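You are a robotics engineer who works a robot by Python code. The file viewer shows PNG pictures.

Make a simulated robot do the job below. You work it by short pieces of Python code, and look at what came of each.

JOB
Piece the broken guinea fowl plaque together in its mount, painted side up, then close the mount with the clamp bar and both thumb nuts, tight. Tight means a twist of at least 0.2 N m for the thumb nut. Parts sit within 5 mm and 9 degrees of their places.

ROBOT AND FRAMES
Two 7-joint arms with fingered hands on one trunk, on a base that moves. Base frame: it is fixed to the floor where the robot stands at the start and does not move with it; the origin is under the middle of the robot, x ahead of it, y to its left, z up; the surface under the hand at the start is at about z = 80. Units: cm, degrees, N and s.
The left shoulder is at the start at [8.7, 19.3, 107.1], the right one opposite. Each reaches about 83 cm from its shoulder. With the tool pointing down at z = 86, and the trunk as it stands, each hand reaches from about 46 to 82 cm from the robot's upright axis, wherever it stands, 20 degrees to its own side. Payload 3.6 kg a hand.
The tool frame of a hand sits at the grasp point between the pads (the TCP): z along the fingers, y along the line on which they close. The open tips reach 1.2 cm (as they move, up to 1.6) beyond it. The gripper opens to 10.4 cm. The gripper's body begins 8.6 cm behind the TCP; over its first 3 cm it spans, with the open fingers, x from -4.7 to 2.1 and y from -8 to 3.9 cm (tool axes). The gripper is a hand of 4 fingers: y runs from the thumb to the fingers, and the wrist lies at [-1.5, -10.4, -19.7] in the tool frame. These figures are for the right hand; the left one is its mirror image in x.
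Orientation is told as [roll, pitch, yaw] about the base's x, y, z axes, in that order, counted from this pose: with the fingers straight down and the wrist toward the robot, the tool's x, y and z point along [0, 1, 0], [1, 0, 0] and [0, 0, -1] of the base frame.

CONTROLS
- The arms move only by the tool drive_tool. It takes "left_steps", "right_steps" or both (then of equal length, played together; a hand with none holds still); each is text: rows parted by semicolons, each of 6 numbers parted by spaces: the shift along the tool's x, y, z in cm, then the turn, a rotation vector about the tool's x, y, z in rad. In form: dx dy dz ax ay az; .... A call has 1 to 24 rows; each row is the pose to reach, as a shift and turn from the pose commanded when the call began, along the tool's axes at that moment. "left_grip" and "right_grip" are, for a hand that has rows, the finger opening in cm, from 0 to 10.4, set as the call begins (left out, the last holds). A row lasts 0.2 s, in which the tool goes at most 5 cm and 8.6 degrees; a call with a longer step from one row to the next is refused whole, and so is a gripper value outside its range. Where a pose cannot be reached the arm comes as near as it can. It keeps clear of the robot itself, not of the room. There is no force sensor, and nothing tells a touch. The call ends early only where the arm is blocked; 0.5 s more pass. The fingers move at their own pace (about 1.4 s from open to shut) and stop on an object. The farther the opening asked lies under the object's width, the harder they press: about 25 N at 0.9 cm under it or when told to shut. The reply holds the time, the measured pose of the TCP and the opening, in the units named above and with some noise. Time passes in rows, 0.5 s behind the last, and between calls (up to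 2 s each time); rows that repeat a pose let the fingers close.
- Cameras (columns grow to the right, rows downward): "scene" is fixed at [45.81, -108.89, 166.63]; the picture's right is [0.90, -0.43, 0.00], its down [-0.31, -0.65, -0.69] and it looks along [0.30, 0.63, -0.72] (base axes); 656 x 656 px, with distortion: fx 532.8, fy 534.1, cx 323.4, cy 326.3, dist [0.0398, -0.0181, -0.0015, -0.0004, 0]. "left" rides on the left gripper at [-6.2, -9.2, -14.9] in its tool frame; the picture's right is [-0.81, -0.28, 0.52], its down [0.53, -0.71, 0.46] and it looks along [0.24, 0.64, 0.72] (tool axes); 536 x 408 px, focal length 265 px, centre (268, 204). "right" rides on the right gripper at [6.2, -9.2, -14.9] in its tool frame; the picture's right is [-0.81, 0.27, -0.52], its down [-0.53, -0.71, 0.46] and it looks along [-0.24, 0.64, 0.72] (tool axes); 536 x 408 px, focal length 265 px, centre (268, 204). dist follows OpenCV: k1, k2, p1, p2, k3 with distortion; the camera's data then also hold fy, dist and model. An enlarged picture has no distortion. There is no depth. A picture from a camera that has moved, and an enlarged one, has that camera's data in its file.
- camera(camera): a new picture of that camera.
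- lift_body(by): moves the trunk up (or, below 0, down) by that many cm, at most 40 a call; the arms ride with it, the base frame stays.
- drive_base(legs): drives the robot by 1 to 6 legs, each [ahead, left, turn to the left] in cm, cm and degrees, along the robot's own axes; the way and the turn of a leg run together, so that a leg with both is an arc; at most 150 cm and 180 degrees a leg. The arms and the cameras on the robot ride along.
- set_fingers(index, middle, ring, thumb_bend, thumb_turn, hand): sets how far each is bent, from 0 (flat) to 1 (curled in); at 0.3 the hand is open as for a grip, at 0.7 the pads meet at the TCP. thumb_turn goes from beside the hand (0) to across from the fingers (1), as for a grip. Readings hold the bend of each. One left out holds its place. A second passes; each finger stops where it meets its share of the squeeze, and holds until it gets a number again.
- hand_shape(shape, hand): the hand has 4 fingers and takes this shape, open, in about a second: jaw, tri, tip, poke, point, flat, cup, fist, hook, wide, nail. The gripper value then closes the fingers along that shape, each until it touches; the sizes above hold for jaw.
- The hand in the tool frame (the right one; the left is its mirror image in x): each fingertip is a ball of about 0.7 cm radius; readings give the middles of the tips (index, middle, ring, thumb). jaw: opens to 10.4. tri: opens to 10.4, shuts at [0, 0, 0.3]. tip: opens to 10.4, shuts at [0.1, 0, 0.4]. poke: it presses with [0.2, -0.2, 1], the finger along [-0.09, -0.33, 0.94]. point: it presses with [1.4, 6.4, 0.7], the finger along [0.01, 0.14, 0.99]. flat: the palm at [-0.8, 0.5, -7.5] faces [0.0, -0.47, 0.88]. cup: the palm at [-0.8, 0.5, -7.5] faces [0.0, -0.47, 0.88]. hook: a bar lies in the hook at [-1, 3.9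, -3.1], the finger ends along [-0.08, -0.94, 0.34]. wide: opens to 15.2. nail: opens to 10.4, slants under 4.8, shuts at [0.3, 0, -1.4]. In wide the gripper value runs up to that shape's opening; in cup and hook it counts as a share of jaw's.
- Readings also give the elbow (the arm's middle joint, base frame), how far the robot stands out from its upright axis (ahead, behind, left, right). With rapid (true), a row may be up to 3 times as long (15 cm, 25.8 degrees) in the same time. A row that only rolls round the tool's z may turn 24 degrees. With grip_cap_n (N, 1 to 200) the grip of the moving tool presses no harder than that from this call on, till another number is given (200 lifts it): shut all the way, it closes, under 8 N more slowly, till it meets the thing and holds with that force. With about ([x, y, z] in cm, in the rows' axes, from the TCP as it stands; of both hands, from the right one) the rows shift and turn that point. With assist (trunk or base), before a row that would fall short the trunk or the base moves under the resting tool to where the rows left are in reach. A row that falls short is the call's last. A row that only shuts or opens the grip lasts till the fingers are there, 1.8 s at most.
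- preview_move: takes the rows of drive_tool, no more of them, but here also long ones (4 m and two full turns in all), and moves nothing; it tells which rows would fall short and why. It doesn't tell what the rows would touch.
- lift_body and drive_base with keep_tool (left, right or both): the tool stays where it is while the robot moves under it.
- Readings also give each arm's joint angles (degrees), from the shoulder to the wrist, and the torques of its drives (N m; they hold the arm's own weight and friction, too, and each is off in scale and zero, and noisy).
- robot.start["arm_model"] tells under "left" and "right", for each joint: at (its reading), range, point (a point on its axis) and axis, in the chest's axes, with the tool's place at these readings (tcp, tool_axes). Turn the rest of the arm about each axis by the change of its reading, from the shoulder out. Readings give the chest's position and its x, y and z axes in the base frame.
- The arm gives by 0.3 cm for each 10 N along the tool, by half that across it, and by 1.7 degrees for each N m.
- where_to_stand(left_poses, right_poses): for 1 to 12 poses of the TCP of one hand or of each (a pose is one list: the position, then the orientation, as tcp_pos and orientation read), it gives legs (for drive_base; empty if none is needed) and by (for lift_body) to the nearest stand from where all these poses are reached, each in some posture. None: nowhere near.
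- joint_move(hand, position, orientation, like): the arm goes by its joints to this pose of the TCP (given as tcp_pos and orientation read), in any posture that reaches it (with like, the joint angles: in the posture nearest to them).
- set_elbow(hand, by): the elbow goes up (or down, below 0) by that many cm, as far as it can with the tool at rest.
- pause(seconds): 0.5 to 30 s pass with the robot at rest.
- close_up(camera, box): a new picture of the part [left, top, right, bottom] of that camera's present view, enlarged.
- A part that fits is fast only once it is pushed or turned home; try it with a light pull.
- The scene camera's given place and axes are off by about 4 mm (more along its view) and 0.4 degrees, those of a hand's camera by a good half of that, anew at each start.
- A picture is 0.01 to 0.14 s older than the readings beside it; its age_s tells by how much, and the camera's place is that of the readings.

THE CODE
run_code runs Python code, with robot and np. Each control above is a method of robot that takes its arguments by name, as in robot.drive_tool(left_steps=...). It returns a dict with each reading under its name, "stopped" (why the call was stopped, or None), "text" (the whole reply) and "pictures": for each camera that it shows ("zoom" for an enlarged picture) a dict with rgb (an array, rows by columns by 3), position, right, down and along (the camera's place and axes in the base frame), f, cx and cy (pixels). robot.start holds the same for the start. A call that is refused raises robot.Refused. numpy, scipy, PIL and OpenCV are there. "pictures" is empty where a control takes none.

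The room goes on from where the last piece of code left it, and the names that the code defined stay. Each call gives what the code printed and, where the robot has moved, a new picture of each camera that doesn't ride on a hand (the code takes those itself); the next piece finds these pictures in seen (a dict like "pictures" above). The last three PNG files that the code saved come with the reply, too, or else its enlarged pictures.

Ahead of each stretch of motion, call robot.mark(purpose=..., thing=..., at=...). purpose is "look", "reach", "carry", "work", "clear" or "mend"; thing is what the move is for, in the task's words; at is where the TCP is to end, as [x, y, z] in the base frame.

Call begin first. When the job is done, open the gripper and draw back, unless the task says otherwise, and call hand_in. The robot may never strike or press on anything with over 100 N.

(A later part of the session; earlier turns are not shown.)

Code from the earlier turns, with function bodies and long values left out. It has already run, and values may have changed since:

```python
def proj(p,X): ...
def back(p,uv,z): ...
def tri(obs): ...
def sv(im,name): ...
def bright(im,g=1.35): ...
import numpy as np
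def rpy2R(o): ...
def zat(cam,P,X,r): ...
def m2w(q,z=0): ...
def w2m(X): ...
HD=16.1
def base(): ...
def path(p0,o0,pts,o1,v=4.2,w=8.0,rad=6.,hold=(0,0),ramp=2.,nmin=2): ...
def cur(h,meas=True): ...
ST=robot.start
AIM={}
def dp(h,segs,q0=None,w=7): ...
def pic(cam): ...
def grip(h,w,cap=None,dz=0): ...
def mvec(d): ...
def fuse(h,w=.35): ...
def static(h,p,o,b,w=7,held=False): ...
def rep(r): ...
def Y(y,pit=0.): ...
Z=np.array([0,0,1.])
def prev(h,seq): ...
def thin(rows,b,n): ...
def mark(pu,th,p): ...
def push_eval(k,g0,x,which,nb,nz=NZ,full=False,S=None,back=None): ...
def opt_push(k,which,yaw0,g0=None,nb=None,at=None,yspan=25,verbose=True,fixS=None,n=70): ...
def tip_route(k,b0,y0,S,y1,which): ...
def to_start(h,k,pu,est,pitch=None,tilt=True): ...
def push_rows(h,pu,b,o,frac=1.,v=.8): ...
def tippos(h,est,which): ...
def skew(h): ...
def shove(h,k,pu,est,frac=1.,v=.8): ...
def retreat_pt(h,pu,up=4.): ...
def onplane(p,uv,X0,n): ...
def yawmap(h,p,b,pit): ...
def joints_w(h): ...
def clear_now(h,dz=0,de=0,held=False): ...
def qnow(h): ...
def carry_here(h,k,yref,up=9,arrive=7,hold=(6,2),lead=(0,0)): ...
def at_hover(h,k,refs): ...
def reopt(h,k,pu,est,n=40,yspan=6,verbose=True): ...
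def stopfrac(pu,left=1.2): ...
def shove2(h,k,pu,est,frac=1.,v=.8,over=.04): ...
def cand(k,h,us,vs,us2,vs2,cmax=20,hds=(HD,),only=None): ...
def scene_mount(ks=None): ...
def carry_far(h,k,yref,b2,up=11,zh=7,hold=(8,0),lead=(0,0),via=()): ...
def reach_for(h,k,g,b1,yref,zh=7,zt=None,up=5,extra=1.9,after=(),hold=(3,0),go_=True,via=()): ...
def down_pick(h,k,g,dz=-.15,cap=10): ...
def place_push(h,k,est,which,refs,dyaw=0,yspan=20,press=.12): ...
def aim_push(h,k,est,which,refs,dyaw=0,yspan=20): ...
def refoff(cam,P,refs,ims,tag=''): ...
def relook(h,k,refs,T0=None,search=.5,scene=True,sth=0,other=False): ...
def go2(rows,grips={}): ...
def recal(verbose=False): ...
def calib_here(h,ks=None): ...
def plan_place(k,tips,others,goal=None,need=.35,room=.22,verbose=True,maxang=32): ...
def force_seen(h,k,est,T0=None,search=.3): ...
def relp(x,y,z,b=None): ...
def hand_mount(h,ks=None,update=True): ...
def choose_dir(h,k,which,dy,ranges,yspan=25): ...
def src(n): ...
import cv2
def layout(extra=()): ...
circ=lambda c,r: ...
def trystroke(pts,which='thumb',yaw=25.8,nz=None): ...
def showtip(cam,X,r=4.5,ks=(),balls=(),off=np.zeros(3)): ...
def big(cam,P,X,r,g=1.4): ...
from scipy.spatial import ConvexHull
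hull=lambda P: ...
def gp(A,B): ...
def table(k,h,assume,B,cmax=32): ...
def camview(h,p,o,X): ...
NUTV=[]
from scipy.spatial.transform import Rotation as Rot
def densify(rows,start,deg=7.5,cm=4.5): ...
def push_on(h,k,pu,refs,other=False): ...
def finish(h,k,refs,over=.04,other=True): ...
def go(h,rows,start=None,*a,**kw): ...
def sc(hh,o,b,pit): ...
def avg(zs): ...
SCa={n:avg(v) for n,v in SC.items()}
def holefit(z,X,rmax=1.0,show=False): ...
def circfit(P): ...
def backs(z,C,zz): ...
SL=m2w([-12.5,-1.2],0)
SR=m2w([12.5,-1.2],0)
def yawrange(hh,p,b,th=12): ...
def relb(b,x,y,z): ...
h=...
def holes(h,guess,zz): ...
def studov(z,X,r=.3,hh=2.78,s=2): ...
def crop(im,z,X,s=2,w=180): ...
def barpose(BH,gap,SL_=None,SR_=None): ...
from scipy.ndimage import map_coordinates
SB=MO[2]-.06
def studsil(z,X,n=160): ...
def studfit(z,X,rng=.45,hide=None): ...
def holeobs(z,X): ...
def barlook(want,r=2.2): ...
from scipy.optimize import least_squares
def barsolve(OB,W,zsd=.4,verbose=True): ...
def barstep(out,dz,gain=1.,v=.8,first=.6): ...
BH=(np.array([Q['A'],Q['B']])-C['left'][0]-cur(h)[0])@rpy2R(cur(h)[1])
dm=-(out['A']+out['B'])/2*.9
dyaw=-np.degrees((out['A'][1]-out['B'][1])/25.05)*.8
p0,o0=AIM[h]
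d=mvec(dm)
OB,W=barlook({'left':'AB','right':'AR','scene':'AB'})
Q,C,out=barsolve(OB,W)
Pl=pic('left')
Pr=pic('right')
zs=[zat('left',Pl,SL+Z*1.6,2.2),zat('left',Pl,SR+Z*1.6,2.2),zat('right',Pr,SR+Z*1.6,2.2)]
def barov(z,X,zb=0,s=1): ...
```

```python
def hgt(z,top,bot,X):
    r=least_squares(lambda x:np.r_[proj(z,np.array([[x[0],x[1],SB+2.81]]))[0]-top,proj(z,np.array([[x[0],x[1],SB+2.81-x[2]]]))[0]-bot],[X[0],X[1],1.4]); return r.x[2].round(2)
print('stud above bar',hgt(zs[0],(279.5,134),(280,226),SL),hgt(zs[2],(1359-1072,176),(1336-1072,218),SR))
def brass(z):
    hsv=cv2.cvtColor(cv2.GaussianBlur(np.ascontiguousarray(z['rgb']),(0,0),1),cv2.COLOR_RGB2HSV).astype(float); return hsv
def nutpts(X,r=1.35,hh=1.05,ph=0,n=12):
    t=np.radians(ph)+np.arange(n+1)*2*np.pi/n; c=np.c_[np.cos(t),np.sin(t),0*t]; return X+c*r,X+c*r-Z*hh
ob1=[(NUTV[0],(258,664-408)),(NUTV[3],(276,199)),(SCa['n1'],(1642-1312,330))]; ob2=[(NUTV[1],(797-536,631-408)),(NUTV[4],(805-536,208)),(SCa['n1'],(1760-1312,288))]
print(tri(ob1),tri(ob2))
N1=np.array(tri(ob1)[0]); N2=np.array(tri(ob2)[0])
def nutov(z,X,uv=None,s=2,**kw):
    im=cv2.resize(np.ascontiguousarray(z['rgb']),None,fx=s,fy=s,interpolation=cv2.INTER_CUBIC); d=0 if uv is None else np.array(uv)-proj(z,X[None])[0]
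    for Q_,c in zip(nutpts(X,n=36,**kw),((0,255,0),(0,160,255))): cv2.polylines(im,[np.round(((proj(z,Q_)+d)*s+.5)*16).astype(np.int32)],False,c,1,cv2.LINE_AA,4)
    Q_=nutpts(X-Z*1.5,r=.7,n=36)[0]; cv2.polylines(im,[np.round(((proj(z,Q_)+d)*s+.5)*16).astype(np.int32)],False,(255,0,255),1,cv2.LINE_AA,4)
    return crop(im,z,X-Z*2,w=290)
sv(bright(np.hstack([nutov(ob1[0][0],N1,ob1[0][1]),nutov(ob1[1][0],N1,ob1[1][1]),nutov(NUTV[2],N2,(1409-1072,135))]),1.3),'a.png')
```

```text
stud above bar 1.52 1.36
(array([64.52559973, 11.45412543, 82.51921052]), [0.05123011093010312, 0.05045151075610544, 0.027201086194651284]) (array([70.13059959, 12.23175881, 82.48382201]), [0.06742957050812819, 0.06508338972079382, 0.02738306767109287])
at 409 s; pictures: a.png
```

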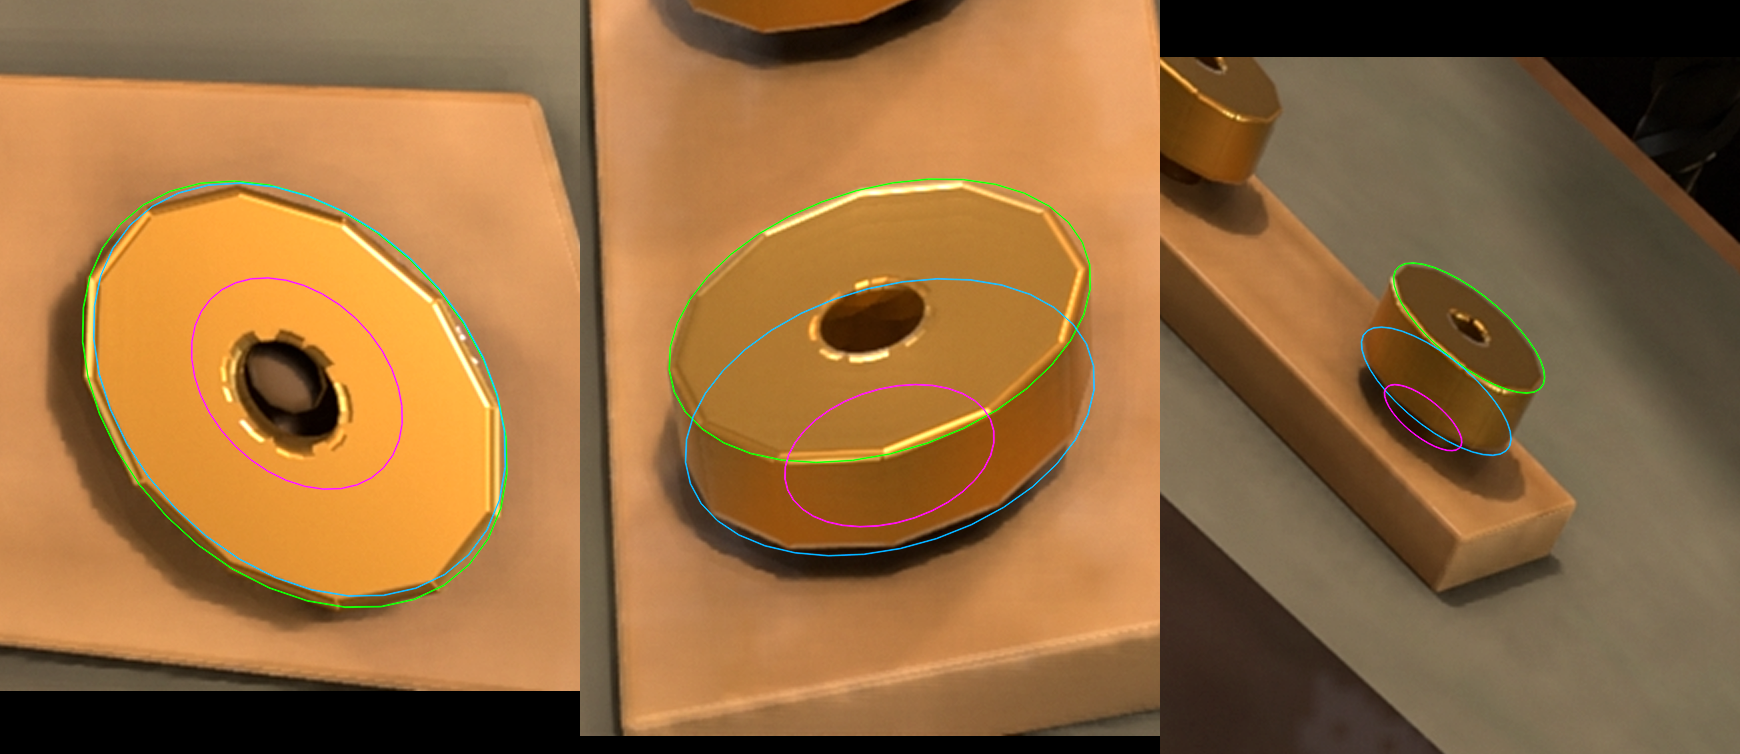

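```python
def nutedges(z,X,ph,n=7,sides=True):
    """sample points (pixels) and normals on the visible edges of the nut's head"""
    T,B=nutpts(X,r=1.345,hh=1.0,ph=ph); T=T-Z*.03; v=z['position']-X; out=[]; t=(np.arange(n)+.5)/n
    for i in range(12):
        m=(T[i]+T[i+1])/2; nn=(m-X)*[1,1,0]; front=nn@(z['position']-m)>0
        for E in ([T]+([B] if front and sides else [])):
            q=proj(z,np.array([E[i],E[i+1]])); d=q[1]-q[0]; d/=np.linalg.norm(d); out+=[np.r_[q[0]+(q[1]-q[0])*a,d[1],-d[0]] for a in t]
    return np.array(out)
def nutfit(z,X,ph=None,rng=.4,dph=15,mask=None,show=True):
    im=cv2.GaussianBlur(np.sqrt(z['rgb'].astype(np.float32)),(0,0),1.0); s=z['f']/((X-z['position'])@z['along']); e=max(1.5,.035*s); best=None
    smp=lambda Q:np.stack([map_coordinates(im[...,c],[Q[...,1],Q[...,0]],order=1,mode='nearest') for c in range(3)],-1)
    def score(E,D):
        Q=E[None,:,:2]+D[:,None]; N=E[:,2:]; g=np.minimum(np.linalg.norm(smp(Q-N*e)-smp(Q+N*e),axis=-1),2.0)
        if mask is not None: g=g*map_coordinates(mask.astype(np.float32),[Q[...,1],Q[...,0]],order=0,mode='nearest')
        return g.mean(1)
    gr=np.arange(-rng*s,rng*s+.01,max(1,.04*s)); D=np.stack(np.meshgrid(gr,gr),-1).reshape(-1,2); c0=0 if ph is None else ph
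    for a in c0+np.arange(-dph,dph,3.):
        sc_=score(nutedges(z,X,a,4),D)
        if best is None or sc_.max()>best[0]: best=(sc_.max(),a,D[sc_.argmax()])
    _,a0,d0=best; gr=np.linspace(-1,1,13)*max(1.5,.05*s); D=d0+np.stack(np.meshgrid(gr,gr),-1).reshape(-1,2); best=None
    for a in a0+np.arange(-3,3.1,.75):
        sc_=score(nutedges(z,X,a),D)
        if best is None or sc_.max()>best[0]: best=(sc_.max(),a,D[sc_.argmax()])
    q,a,d=best; im2=cv2.resize(np.ascontiguousarray(z['rgb']),None,fx=2,fy=2,interpolation=cv2.INTER_CUBIC)
    for p_ in nutedges(z,X,a)[:,:2]+d: cv2.circle(im2,tuple(np.round((p_*2+.5)*16).astype(int).tolist()),22,(0,255,0),-1,cv2.LINE_AA,4)
    uv=proj(z,X[None])[0]+d; return uv,a,q,crop(im2,z,back(z,uv,X[2])-Z*2,w=290)
ims=[]
for z,X in ((NUTV[3],N1),(NUTV[4],N2),(NUTV[0],N1),(NUTV[1],N2)):
    uv,a,q,im=nutfit(z,X); print(back(z,uv,X[2]).round(2),'corner at',a,round(q,2)); ims.append(im)
sv(cv2.resize(np.hstack(ims),None,fx=.7,fy=.7),'a.png')
b=base()
for nm,S_ in (('SR',SR),('SL',SL)):
    print(nm,[(y,round(static('left',S_+Z*4,Y(y+HD),b,4))) for y in range(30,-271,-15)])
```

```text
[64.52 11.42 82.52] corner at 9.0 1.85
[70.18 12.2  82.48] corner at 8.25 1.93
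[64.56 11.54 82.52] corner at 7.5 1.92
[70.13 12.3  82.48] corner at 9.75 1.65
SR [(30, 11), (15, 15), (0, 16), (-15, 14), (-30, 12), (-45, 13), (-60, 15), (-75, 19), (-90, 24), (-105, 28), (-120, 28), (-135, 28), (-150, 28), (-165, 28), (-180, 28), (-195, 21), (-210, 17), (-225, 13), (-240, 9), (-255, 7), (-270, 5)]
SL [(30, -3), (15, -5), (0, -5), (-15, -3), (-30, 0), (-45, 5), (-60, 10), (-75, 15), (-90, 21), (-105, 26), (-120, 28), (-135, 28), (-150, 28), (-165, 26), (-180, 25), (-195, 24), (-210, 20), (-225, 17), (-240, 12), (-255, 5), (-270, -3)]
at 409 s; pictures: a.png
```

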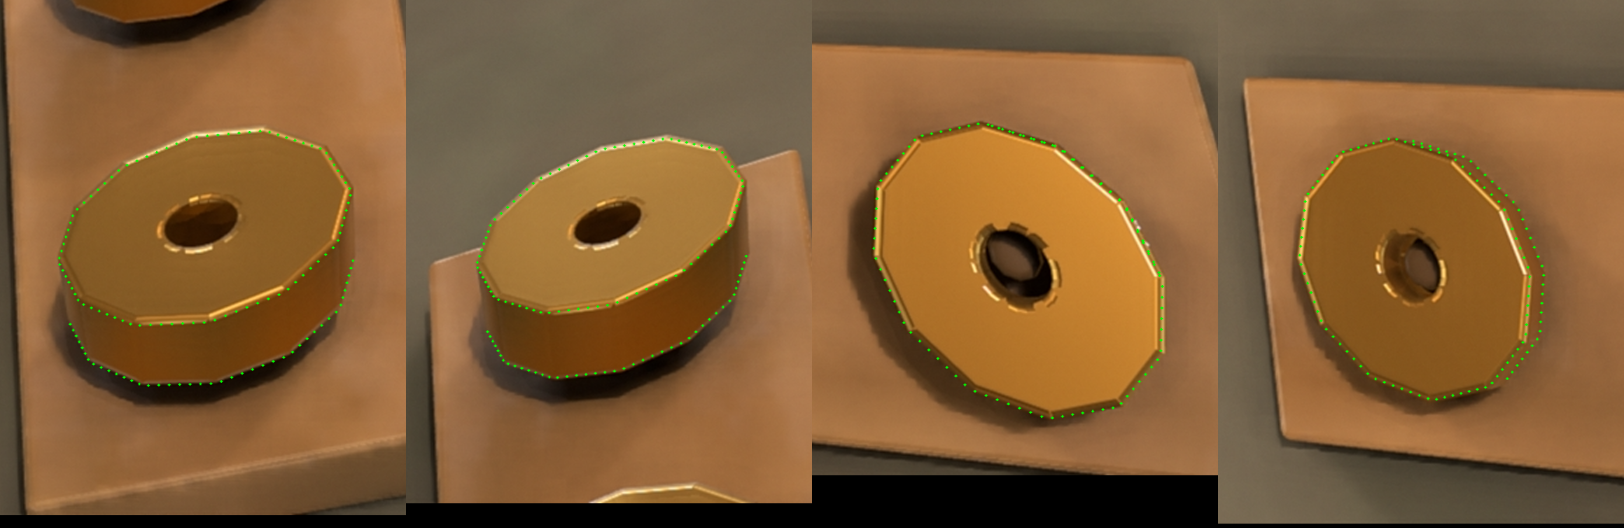

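```python
N1=np.array([64.53,11.47,82.5]); N2=np.array([70.14,12.25,82.5]); pp=N1-Z*.17; p0,o0=AIM[h]
A_=path(p0,o0,[p0+Z*6,pp+Z*7,pp],Y(-66.5),hold=(2,3),rad=5); print(len(A_),[(w2m(r_[0]).round(1).tolist(),round(r_[0][2],1)) for r_ in A_[-6:]])
r=dp(h,[(A_,None,False)],qnow(h),w=4.4); rep(r)
if prev(h,thin(A_,base(),min(20,len(A_)))):
    mark('reach','thumb nut',pp); go(h,A_,grip=4.4)
    P=pic(h); p,o=cur(h); z=zat(h,P,N1-Z*.5,2.2); uv,a,q,im=nutfit(z,N1,8.5,rng=.5,dph=4); X=back(z,uv,N1[2]); print(X,a,q,'in hand',(X-p)@rpy2R(o)); sv(bright(im,1.2),'a.png'); sv(P['rgb'],'b.png')
```

```text
16 [([-18.5, 11.4], np.float64(89.7)), ([-20.6, 12.8], np.float64(89.6)), ([-23.0, 14.4], np.float64(89.1)), ([-24.9, 15.8], np.float64(86.4)), ([-25.2, 15.9], np.float64(83.4)), ([-25.2, 15.9], np.float64(82.3))]
  cost 7 margin 24 clear 13.8 table psi [90, 95, 95, 95, 95, 95, 95, 95, 95, 95, 95, 95, 95, 95, 95, 95] end q [95, 56, -85, 67, 123, -65, -86]
  preview: ok
t=412.5 left [64.56 11.29 82.14] [ -0.1  -0.3 -66.3] err [ 0.03 -0.18 -0.19] [-0.1 -0.3  0.2] open 4.29 q [ 93  55 -82  66 121 -66 -86] elb [ 35.  16. 110.]
[64.43559835 11.42739107 82.5       ] 9.75 1.6993833 in hand [-0.05931573 -0.17391947 -0.36081261]
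at 412 s; pictures: scene, a.png, b.png
```

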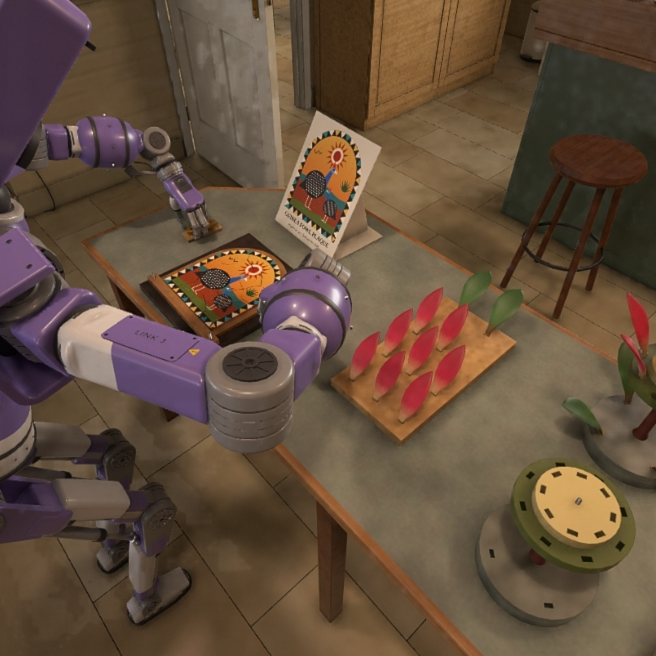

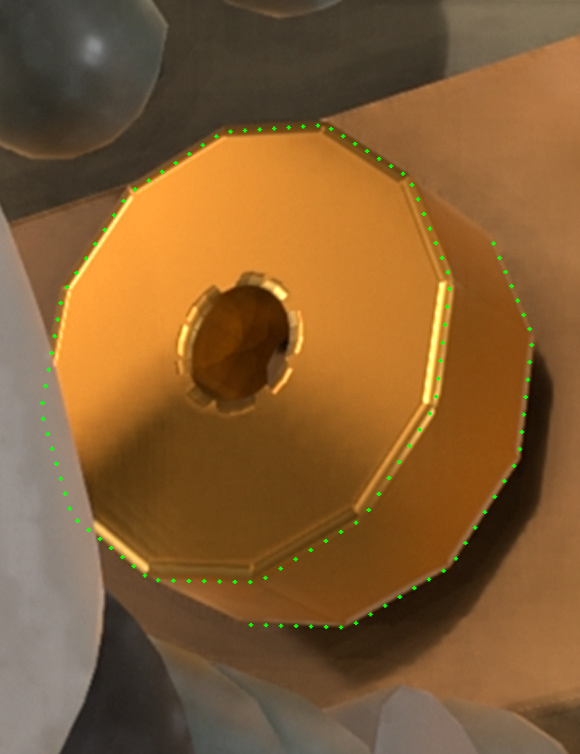

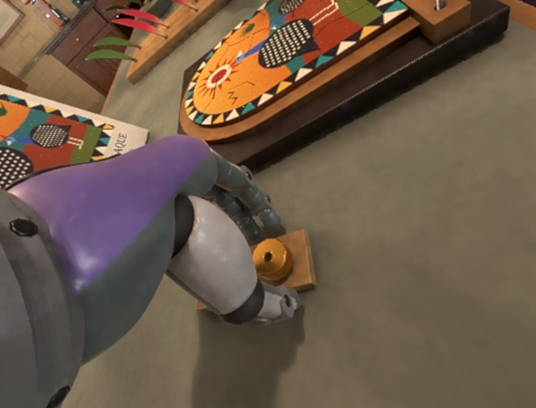

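```python
grip(h,1.5,cap=10,dz=.15)
def nutinhand(h,G,ph=None,dph=15,rng=.5):
    P=pic(h); p,o=cur(h); R=rpy2R(o); X=p+R@G; z=zat(h,P,X-Z*.5,2.2); uv,a,q,im=nutfit(z,X,ph,rng=rng,dph=dph); X=back(z,uv,X[2]); G=(X-p)@R; print('  nut in hand',G.round(2),'corner',a,'q %.2f'%q); return G,a,z,uv,im
G,a,z,uv,im=nutinhand(h,np.array([0,-.1,-.17]),9,6); sv(bright(im,1.2),'a.png')
```

```text
t=413.1 left [64.53 11.34 82.52] [ -0.1  -0.2 -66.3] err [-0.01 -0.07  0.11] [-0.1 -0.1  0.1] open 1.88 q [ 93  56 -82  67 121 -66 -85] elb [ 34.  16. 110.]
[[-0.93, 1.77, 0.49], [0.99, 1.81, 0.35], [2.53, -0.74, -5.54], [0.03, -1.75, 0.47]]
  nut in hand [-0.11 -0.14 -0.17] corner 9.75 q 1.41
at 413 s; pictures: scene, a.png
```

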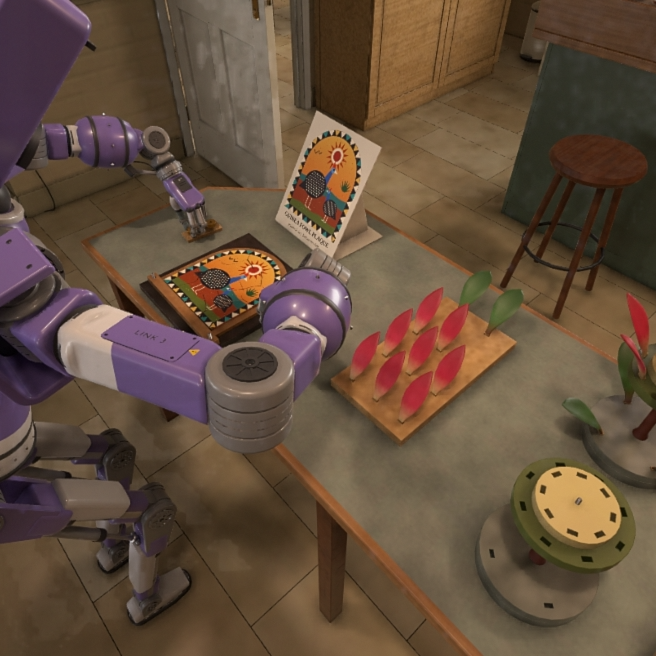

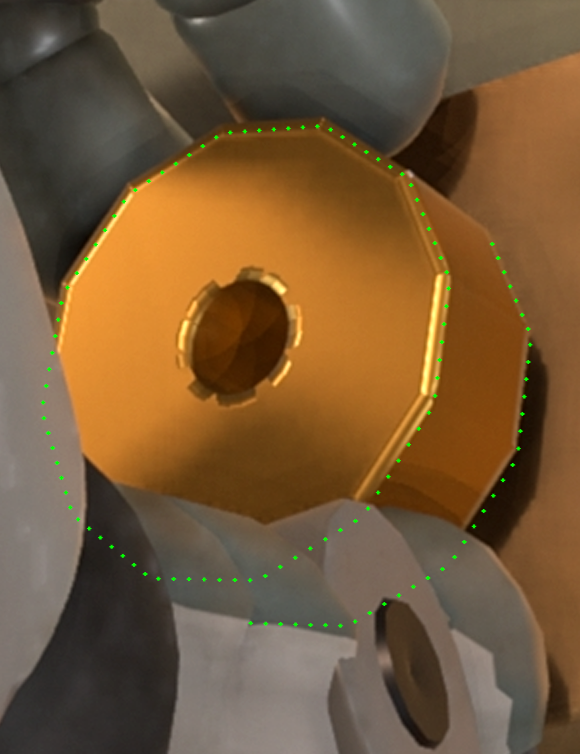

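```python
fuse(h,.5); STOP=SB+2.81; NH=1.6
def nutpose(S_,G,yaw,gap): return np.r_[S_[:2],STOP+gap+NH]-rpy2R(Y(yaw))@G,Y(yaw)
pq,oq=nutpose(SR,G,21,2.4); p0,o0=AIM[h]
C_=path(p0,o0,[p0+Z*8.5,pq+Z*2.5,pq],oq,hold=(4,1),rad=4); print(len(C_),[(r_[0]-p0).round(1).tolist() for r_ in C_[:4]])
r=dp(h,[(C_,None,False)],qnow(h),w=2.5); rep(r)
stroke=[(pq-Z*2.6,Y(y),base()) for y in (21,-9,-39,-69,-99,-129,-159,-184)]
if prev(h,thin(C_,base(),12)+stroke):
    mark('carry','thumb nut',pq-Z*2.6); go(h,C_); Pl=pic('left'); Pr=pic('right'); Ps=pic('scene'); sv(Pl['rgb'],'b.png')
    zs=[zat(c,P_,SR+Z*4.5,3.2) for c,P_ in (('left',Pl),('right',Pr),('scene',Ps))]; sv(bright(np.hstack([cv2.resize(z['rgb'],(z['rgb'].shape[1]*408//z['rgb'].shape[0],408)) for z in zs]),1.2),'a.png')
```

```text
16 [[0.0, 0.0, 1.0], [0.0, 0.0, 3.9], [-0.2, -1.0, 7.6], [-0.9, -4.7, 8.5]]
  cost 36 margin 6 clear 14.4 table psi [90, 85, 85, 85, 85, 85, 85, 85, 85, 85, 85, 85, 90, 95, 100, 100] end q [116, 2, -110, 127, 50, -100, 133]
  preview: ok
t=416.8 left [ 56.92 -28.98  88.8 ] [ 0.  -0.2 20.8] err [-0.24  0.07  0.03] [ 0.  -0.2 -0.2] open 2.14 q [ 104    6 -102  128   41 -110  123] elb [ 53.  -3. 110.]
at 417 s; pictures: scene, b.png, a.png
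```

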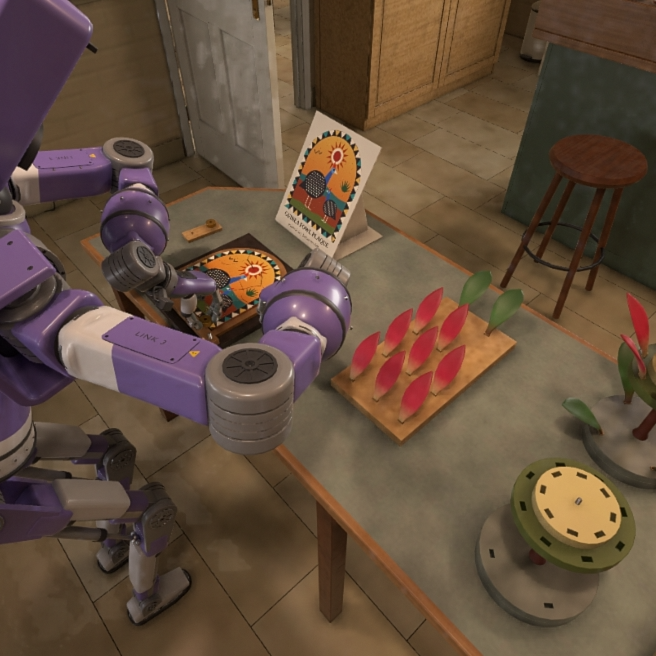

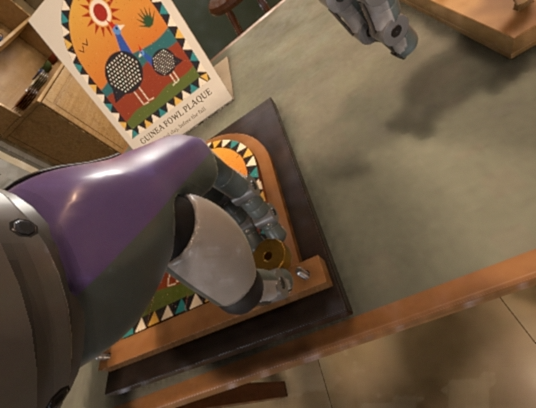

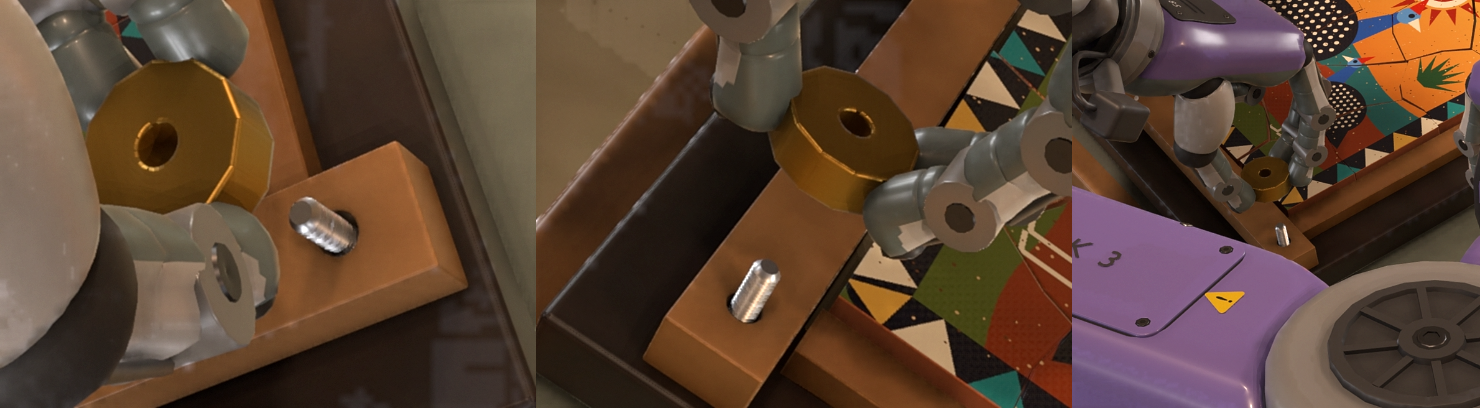

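```python
def studtop(z,X,rng=.45,hide=None):
    t=np.linspace(0,6.284,60); c=np.c_[np.cos(t),np.sin(t),0*t]; X=np.r_[X[:2],SB]
    Q=np.vstack([proj(z,X+c*r_+Z*zz) for r_,zz in ((.305,1.45),(.305,2.69),(.19,2.81))]); Q=Q[ConvexHull(Q).vertices]
    Qc=np.vstack([Q,Q[:1]]); s_=np.r_[0,np.cumsum(np.linalg.norm(np.diff(Qc,axis=0),axis=1))]; u=np.linspace(0,s_[-1],110,endpoint=False); Pn=np.c_[np.interp(u,s_,Qc[:,0]),np.interp(u,s_,Qc[:,1])]
    nrm=lambda Pn:(lambda T:np.c_[T[:,1],-T[:,0]]/np.linalg.norm(T,axis=1)[:,None])(np.roll(Pn,-1,0)-np.roll(Pn,1,0))
    N=nrm(Pn); N*=np.sign(((Pn-Pn.mean(0))*N).sum(1))[:,None]; ax=proj(z,(X+Z*2.7)[None])[0]-proj(z,X[None])[0]; ax/=np.linalg.norm(ax); kp=N@ax>-.25; Pn,N=Pn[kp],N[kp]; w=1+1.5*np.abs(N@ax)
    F=proj(z,X+c[:-1:2]*.185+Z*2.81); Pn=np.vstack([Pn,F]); N=np.vstack([N,nrm(F)]); w=np.r_[w,np.full(len(F),.8)]
    s=z['f']/((X+Z*2-z['position'])@z['along']); e=max(1.5,.035*s); im=cv2.GaussianBlur(np.sqrt(z['rgb'].astype(np.float32)),(0,0),.8)
    if hide is not None: kp=np.array([cv2.pointPolygonTest(hide.astype(np.float32),(float(q[0]),float(q[1])),True)<-.1*s for q in Pn]); Pn,N,w=Pn[kp],N[kp],w[kp]
    im=np.concatenate([im*.6,(im[...,:1]-im[...,2:])*1.2],-1)
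    smp=lambda Q:np.stack([map_coordinates(im[...,c],[Q[...,1],Q[...,0]],order=1,mode='nearest') for c in range(4)],-1)
    def score(D): Q=Pn[None]+D[:,None]; return (np.minimum(np.linalg.norm(smp(Q-N*e)-smp(Q+N*e),axis=-1),4)*w).sum(1)/w.sum()
    gr=np.arange(-rng*s,rng*s,max(1,.02*s)); D=np.stack(np.meshgrid(gr,gr),-1).reshape(-1,2); d=D[score(D).argmax()]
    gr=np.arange(-2,2.01,.25); D=d+np.stack(np.meshgrid(gr,gr),-1).reshape(-1,2); sc_=score(D); d=D[sc_.argmax()]
    im2=cv2.resize(np.ascontiguousarray(z['rgb']),None,fx=2,fy=2,interpolation=cv2.INTER_CUBIC)
    for q in Pn+d: cv2.circle(im2,tuple(np.round((q*2+.5)*16).astype(int).tolist()),12,(0,255,0),-1,cv2.LINE_AA,4)
    M=X+Z*2.81; uv=proj(z,M[None])[0]+d; return uv,sc_.max(),crop(im2,z,back(z,uv,M[2])-Z*2,w=290)
def nutlook(h,G,S_,cams,studcams=None,ph=None):
    OB=[]; ims=[]; ims2=[]; p,o=cur(h); X=p+rpy2R(o)@G; T=np.r_[S_[:2],STOP]
    for c in cams:
        P=pic(c); z=zat(c,P,X-Z*.5,2.2); uv,a,q,im=nutfit(z,X,ph,dph=15 if ph is None else 5,rng=.5); ph=a if ph is None else ph; OB.append((c,'N',z,uv)); ims.append(im); print('  ',c,'nut off',(back(z,uv,X[2])-X)[:2].round(2),'corner',a,'q %.2f'%q)
        if studcams is None or c in studcams:
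            z=zat(c,P,T-Z*.7,2.2); uv,q,im=studtop(z,S_); OB.append((c,'T',z,uv)); ims2.append(im); print('  ',c,'stud off',(back(z,uv,T[2])-T)[:2].round(2),'q %.2f'%q)
    ims=[cv2.resize(i,None,fx=.55,fy=.55,interpolation=cv2.INTER_AREA) for i in ims+ims2]; sv(bright(np.hstack(ims),1.3),'a.png'); return OB,X,T,ph
def nutsolve(h,OB,X,T,G,zsd=.25,fixed={}):
    cams=sorted({o[0] for o in OB}); n=len(cams)
    def res(x):
        N=X+x[:3]; Tt=T+np.r_[x[3:5],0]; C={c:x[5+3*i:8+3*i] for i,c in enumerate(cams)}; r=[x[:2]/.6,x[3:5]/.04,[(x[2]-C[h][2])/zsd]]+[(C[c]-fixed[c])/.025 if c in fixed else C[c]/(.15 if c!='scene' else .04) for c in cams]
        for c,nm,z,uv in OB:
            Q=(N if nm=='N' else Tt)-C[c]; s=z['f']/((Q-z['position'])@z['along']); r.append((proj(z,Q[None])[0]-uv)/s/(.02 if c!='scene' else .035))
        return np.concatenate(r)
    s=least_squares(res,np.zeros(5+3*n)); x=s.x; cov=np.linalg.inv(s.jac.T@s.jac); C={c:x[5+3*i:8+3*i] for i,c in enumerate(cams)}; N=X+x[:3]; d=(N-T)[:2]-x[3:5]; J=np.zeros((2,len(x))); J[:,:2]=np.eye(2); J[:,3:5]=-np.eye(2)
    p,o=cur(h); G=(N-C[h]-p)@rpy2R(o); print('  nut - stud (world)',d.round(2),'+-',np.sqrt(np.diag(J@cov@J.T)).round(2),'gap %.2f +- %.2f'%(N[2]-NH-STOP,np.sqrt(cov[2,2])),'chi2 %.1f'%(2*s.cost),'in hand',G.round(2),{c:C[c].round(2).tolist() for c in cams})
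    return d,N[2]-NH-STOP,G,C
OB,X,T,ph=nutlook(h,G,SR,['left','right','scene']); d,gap,G,C=nutsolve(h,OB,X,T,G)
```

```text
left nut off [0.17 0.31] corner 7.5 q 1.24
   left stud off [0.09 0.02] q 3.39
   right nut off [0.19 0.03] corner 5.5 q 1.60
   right stud off [ 0.05 -0.18] q 3.41
   scene nut off [0.09 0.3 ] corner 7.0 q 1.53
   scene stud off [-0.02  0.06] q 3.16
  nut - stud (world) [-0.13  0.39] +- [0.02 0.04] gap 2.37 +- 0.05 chi2 2.2 in hand [ 0.13  0.14 -0.15] {'left': [-0.07, 0.01, -0.05], 'right': [-0.02, 0.08, 0.11], 'scene': [0.01, -0.02, -0.01]}
at 417 s; pictures: a.png
```

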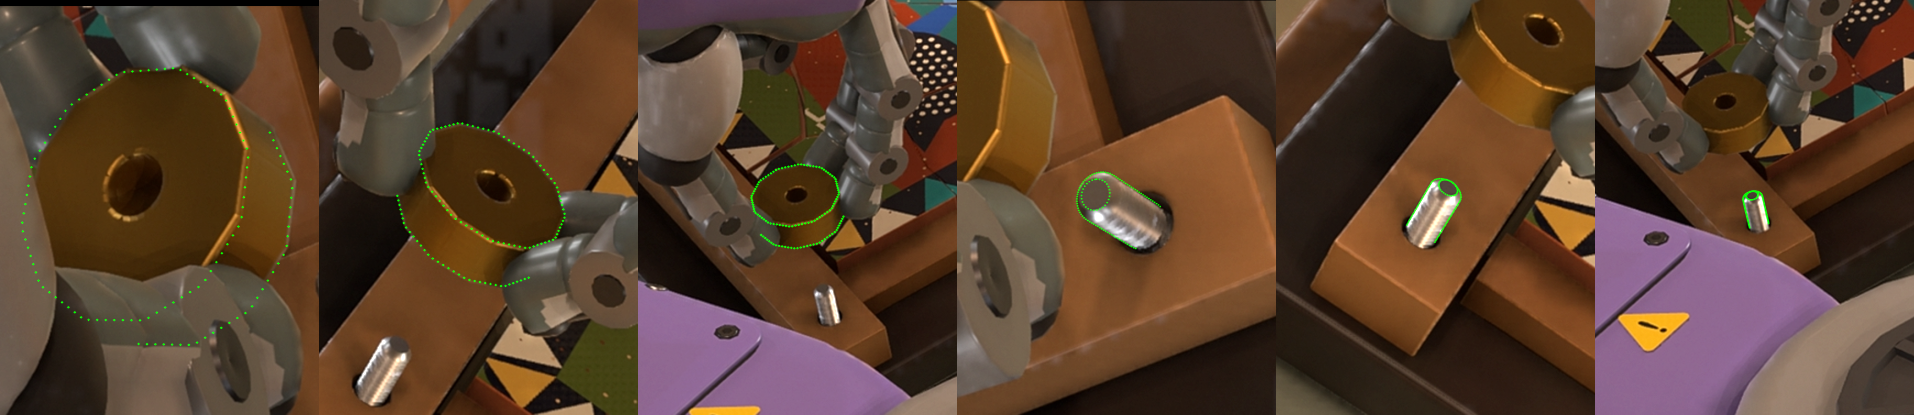

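```python
import io,contextlib
def camoff(cam,refs):
    with contextlib.redirect_stdout(io.StringIO()):
        P=pic(cam); out={}
        for j in refs:
            ds,ws,_=refoff(cam,P,[j],[])
            if ds and ws[0]>.5: out[j]=ds[0]
    return out
R0=camoff('right',[9,4,8,15,10,13]); C0=dict(C); print({j:v.round(2).tolist() for j,v in R0.items()})
def step(h,d,dz,v=.8,first=.6,dyaw=0):
    p0,o0=AIM[h]; n=int(max(3,np.ceil(abs(dz)/v)+1)); t=np.arange(1,n+1)/n; s=np.minimum(1,t/first); s=s*s*(3-2*s); e=t*t*(3-2*t)
    go(h,[(p0+np.r_[d,0]*a+Z*dz*b,o0+[0,0,dyaw*a]) for a,b in zip(s,e)],w=0)
step(h,-d,.3-gap)
def recheck(h,G,S_,ph,other='right',scene=True,refs=[9,4,8,15,10,13]):
    R1=camoff(other,refs); js=[j for j in R1 if j in R0]; dd=np.mean([R1[j]-R0[j] for j in js],0); print('  other camera drift',dd.round(2),js)
    fx={other:C0[other]+dd}
    if scene: fx['scene']=C0['scene']
    OB,X,T,ph=nutlook(h,G,S_,[h,other]+['scene']*scene,studcams=[],ph=ph); return nutsolve(h,OB,X,T,G,zsd=.08,fixed=fx)
d,gap,G,C=recheck(h,G,SR,ph)
```

```text
{9: [-0.07, 0.16, 0.04], 4: [-0.05, 0.15, 0.04], 8: [-0.06, 0.19, 0.03], 15: [-0.04, 0.2, 0.02]}
t=418.0 left [ 57.17 -29.26  86.57] [-0.1 -0.2 20.8] err [-0.04  0.16 -0.14] [-0.1 -0.1 -0.1] open 2.25 q [ 105    5 -107  126   40 -106  126] elb [ 53.  -4. 111.]
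  other camera drift [ 0.   -0.03  0.01] [4, 8, 15]
   left nut off [-0.02 -0.07] corner 6.25 q 1.39
   right nut off [-0.12 -0.13] corner 6.25 q 1.65
   scene nut off [-0.05  0.17] corner 4.0 q 1.50
  nut - stud (world) [0.08 0.  ] +- [0.05 0.09] gap 0.36 +- 0.08 chi2 4.3 in hand [ 0.05  0.07 -0.2 ] {'left': [-0.06, -0.01, 0.13], 'right': [-0.0, 0.06, 0.13], 'scene': [0.0, -0.03, -0.03]}
at 418 s; pictures: scene, a.png
```

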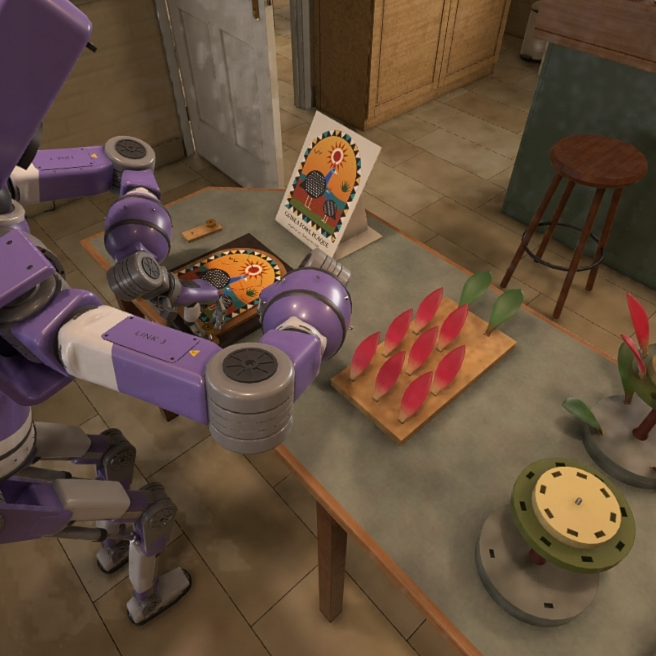

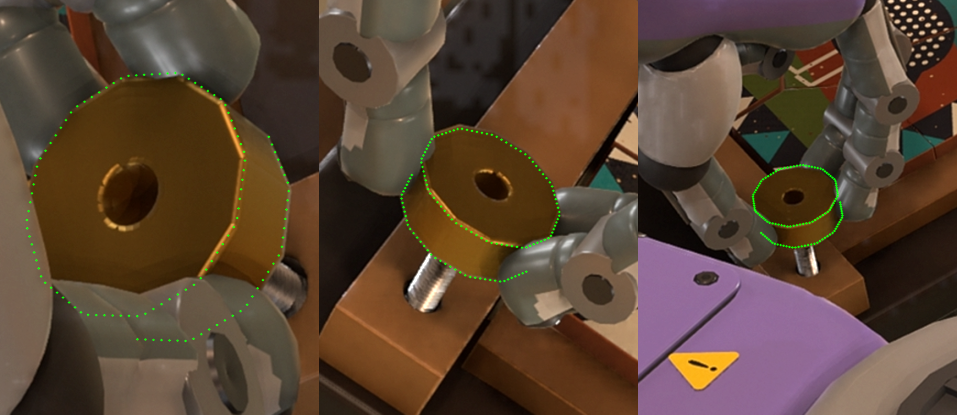

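```python
from scipy.optimize import minimize
def nutedges3(z,X,ph,tilt,n=6,r=1.335):
    Rt=Rot.from_rotvec(np.radians(np.r_[tilt,0])).as_matrix(); T,B=nutpts(np.zeros(3),r=r,hh=1.0,ph=ph); T=X+(T-Z*.03)@Rt.T; B=X+(B+Z*.02)@Rt.T; out=[]; t=(np.arange(n)+.5)/n
    for i in range(12):
        m=(T[i]+T[i+1])/2; nn=m-X; nn-=Rt[:,2]*(nn@Rt[:,2]); front=nn@(z['position']-m)>0
        for j,E in enumerate([T,B]):
            q=proj(z,np.array([E[i],E[i+1]])); d=q[1]-q[0]; d/=np.linalg.norm(d); out+=[np.r_[q[0]+(q[1]-q[0])*a,d[1],-d[0],float(j==0 or front)] for a in t]
    Hc=X+nutpts(np.zeros(3),r=.335,n=16)[0]@Rt.T-Rt[:,2]*.05; q=proj(z,Hc)
    for i in range(16): d=q[i+1]-q[i]; d/=np.linalg.norm(d); out.append(np.r_[(q[i]+q[i+1])/2,d[1],-d[0],1.5])
    return np.array(out)
def nuttilt(views,ph,t0=(0,0),r=1.335):
    """views: (zoom, nut top centre in that camera's frame)"""
    D=[]
    for z,X in views:
        im=cv2.GaussianBlur(np.sqrt(z['rgb'].astype(np.float32)),(0,0),1.3); s=z['f']/((X-z['position'])@z['along']); D.append((z,X,im,s,max(1.5,.035*s),nutedges3(z,X,ph,t0)[:,4]))
    def sc(x):
        tot=0
        for i,(z,X,im,s,e,w) in enumerate(D):
            E=nutedges3(z,X,x[2],x[:2],r=r); Q=E[:,:2]+x[3+2*i:5+2*i]*s*.02; N=E[:,2:4]; f=lambda Q:np.stack([map_coordinates(im[...,c],[Q[:,1],Q[:,0]],order=1,mode='nearest') for c in range(3)],-1)
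            tot+=(np.tanh(np.linalg.norm(f(Q-N*e)-f(Q+N*e),axis=1)/1.6)*w).sum()/w.sum()
        return -tot
    best=None
    for st in ((0,0),(4,0),(-4,0),(0,4),(0,-4)):
        r_=minimize(sc,np.r_[np.add(t0,st),ph,np.zeros(2*len(D))],method='Powell',options=dict(xtol=.05,ftol=1e-4,direc=np.eye(3+2*len(D))*.7),bounds=[(-15,15)]*2+[(ph-8,ph+8)]+[(-8,8)]*(2*len(D)))
        if best is None or r_.fun<best.fun: best=r_
    x=best.x; ims=[]; uvs=[]
    for i,(z,X,im,s,e,w) in enumerate(D):
        E=nutedges3(z,X,x[2],x[:2],r=r); d=x[3+2*i:5+2*i]*s*.02; im2=cv2.resize(np.ascontiguousarray(z['rgb']),None,fx=2,fy=2,interpolation=cv2.INTER_CUBIC); uvs.append(proj(z,X[None])[0]+d)
        for p_ in E[E[:,4]>0,:2]+d: cv2.circle(im2,tuple(np.round((p_*2+.5)*16).astype(int).tolist()),18,(0,255,0),-1,cv2.LINE_AA,4)
        ims.append(crop(im2,z,X-Z*2,w=290))
    print('  tilt about x,y',x[:2].round(1),'corner %.1f score %.2f'%(x[2],-best.fun/len(D))); sv(bright(np.hstack(ims),1.5),'b.png'); return x[:2],x[2],uvs
OB,X,T,ph=nutlook(h,G,SR,['left','right','scene'],studcams=[],ph=6)
tl,ph,uvs=nuttilt([(z,back(z,uv,X[2])) for c,n,z,uv in OB],6.)
```

```text
left nut off [0.01 0.01] corner 6.25 q 1.36
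   right nut off [-0.07 -0.08] corner 4.75 q 1.66
   scene nut off [-0.02  0.22] corner 4.75 q 1.49
  tilt about x,y [-1.9  1.8] corner 7.9 score 0.77
at 418 s; pictures: a.png, b.png
```

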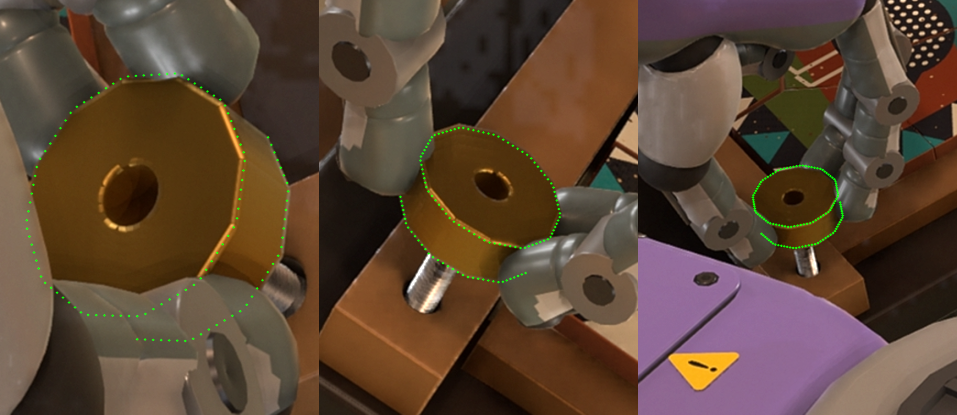

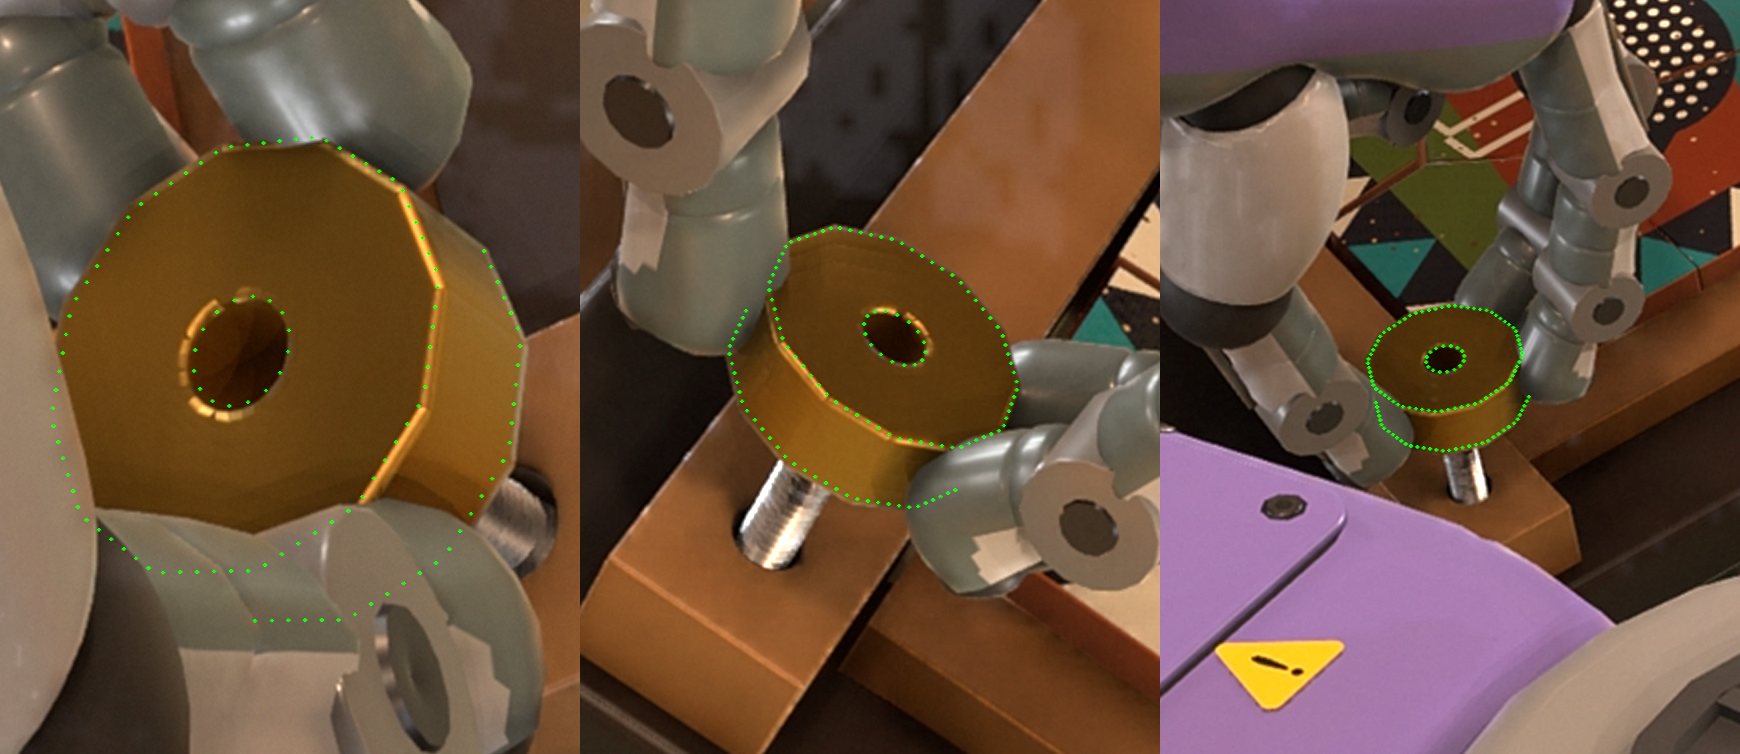

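```python
mark('work','thumb nut: start it on the stud',AIM[h][0]-Z*.7)
p0,o0=AIM[h]; go(h,[(p0+[-.03,.04,dz],o0) for dz in (-.12,-.32,-.55,-.72)],w=0)
d,gap,G2,C=recheck(h,G,SR,6); print(ST['left_fingertips'],ST['left_joint torques'])
```

```text
t=419.1 left [ 57.1  -29.3   86.06] [-0.1 -0.1 20.8] err [-0.08  0.08  0.07] [-0.1 -0.  -0.1] open 2.25 q [ 104    5 -108  125   39 -106  126] elb [ 53.  -3. 111.]
  other camera drift [ 0.   -0.02 -0.  ] [4, 8, 15]
   left nut off [0.04 0.01] corner 8.5 q 1.32
   right nut off [ 0.05 -0.24] corner 3.25 q 1.70
   scene nut off [-0.06 -0.03] corner 7.0 q 1.39
  nut - stud (world) [ 0.05 -0.02] +- [0.05 0.09] gap -0.35 +- 0.08 chi2 0.6 in hand [ 0.04  0.11 -0.19] {'left': [-0.07, -0.01, -0.06], 'right': [-0.02, 0.05, 0.11], 'scene': [0.02, -0.02, -0.02]}
[[-0.94, 1.46, 0.24], [0.96, 1.65, 0.24], [2.56, -0.4, -6.69], [0.01, -1.84, 0.33]] [12.06, -0.07, 5.56, 2.36, -0.67, -0.21, 0.08]
at 419 s; pictures: scene, a.png
```

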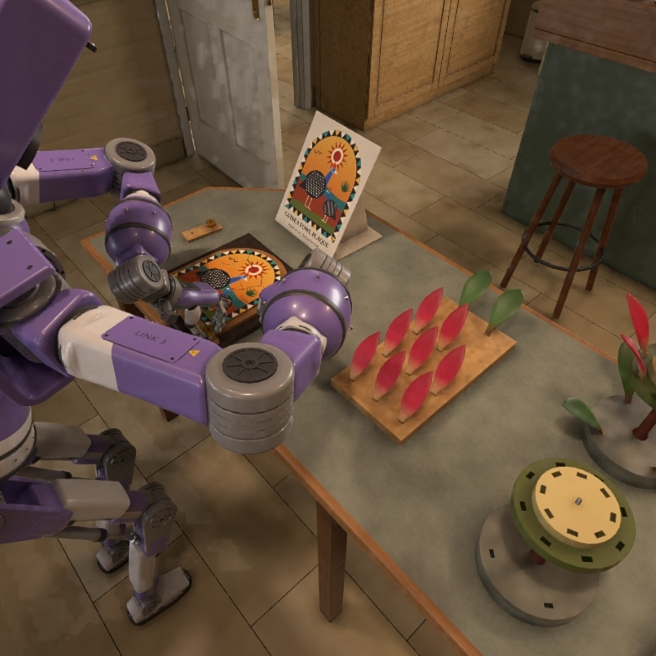

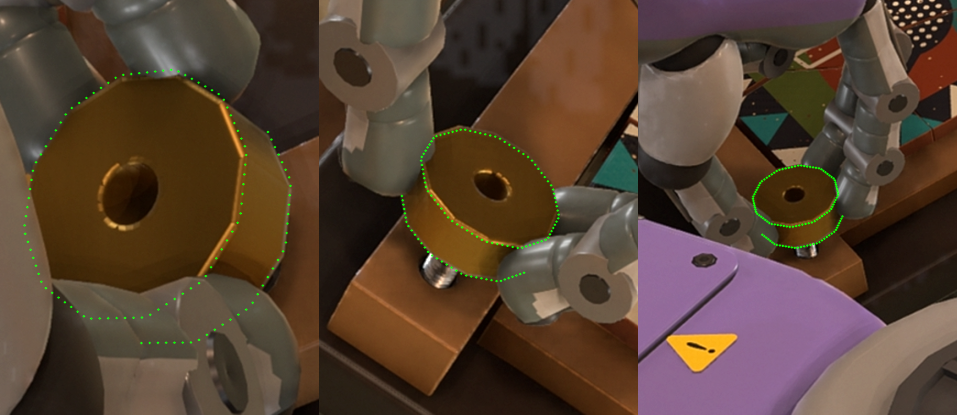

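```python
p0,o0=AIM[h]; go(h,[(p0+[0,0,dz],o0) for dz in (-.15,-.3,-.42)],w=0)
d,gap,G2,C=recheck(h,G,SR,6); print(ST['left_fingertips'],ST['left_joint torques'])
```

```text
t=420.1 left [ 57.12 -29.27  85.53] [-0.1 -0.2 20.8] err [-0.06  0.11 -0.04] [-0.1 -0.1 -0.1] open 2.25 q [ 104    5 -108  125   39 -105  126] elb [ 53.  -4. 110.]
  other camera drift [ 0.   -0.02 -0.  ] [4, 15]
   left nut off [0.04 0.07] corner 4.0 q 1.34
   right nut off [-0.02 -0.11] corner 4.0 q 1.72
   scene nut off [-0.01  0.11] corner 7.0 q 1.44
  nut - stud (world) [ 0.07 -0.01] +- [0.05 0.09] gap -0.73 +- 0.08 chi2 1.0 in hand [ 0.08  0.11 -0.23] {'left': [-0.05, -0.06, 0.04], 'right': [-0.01, 0.06, 0.11], 'scene': [0.01, -0.02, -0.02]}
[[-0.94, 1.46, 0.24], [0.96, 1.65, 0.24], [2.56, -0.4, -6.69], [0.01, -1.84, 0.33]] [11.77, -0.64, 5.31, 2.27, -0.69, -0.17, 0.06]
at 420 s; pictures: scene, a.png
```

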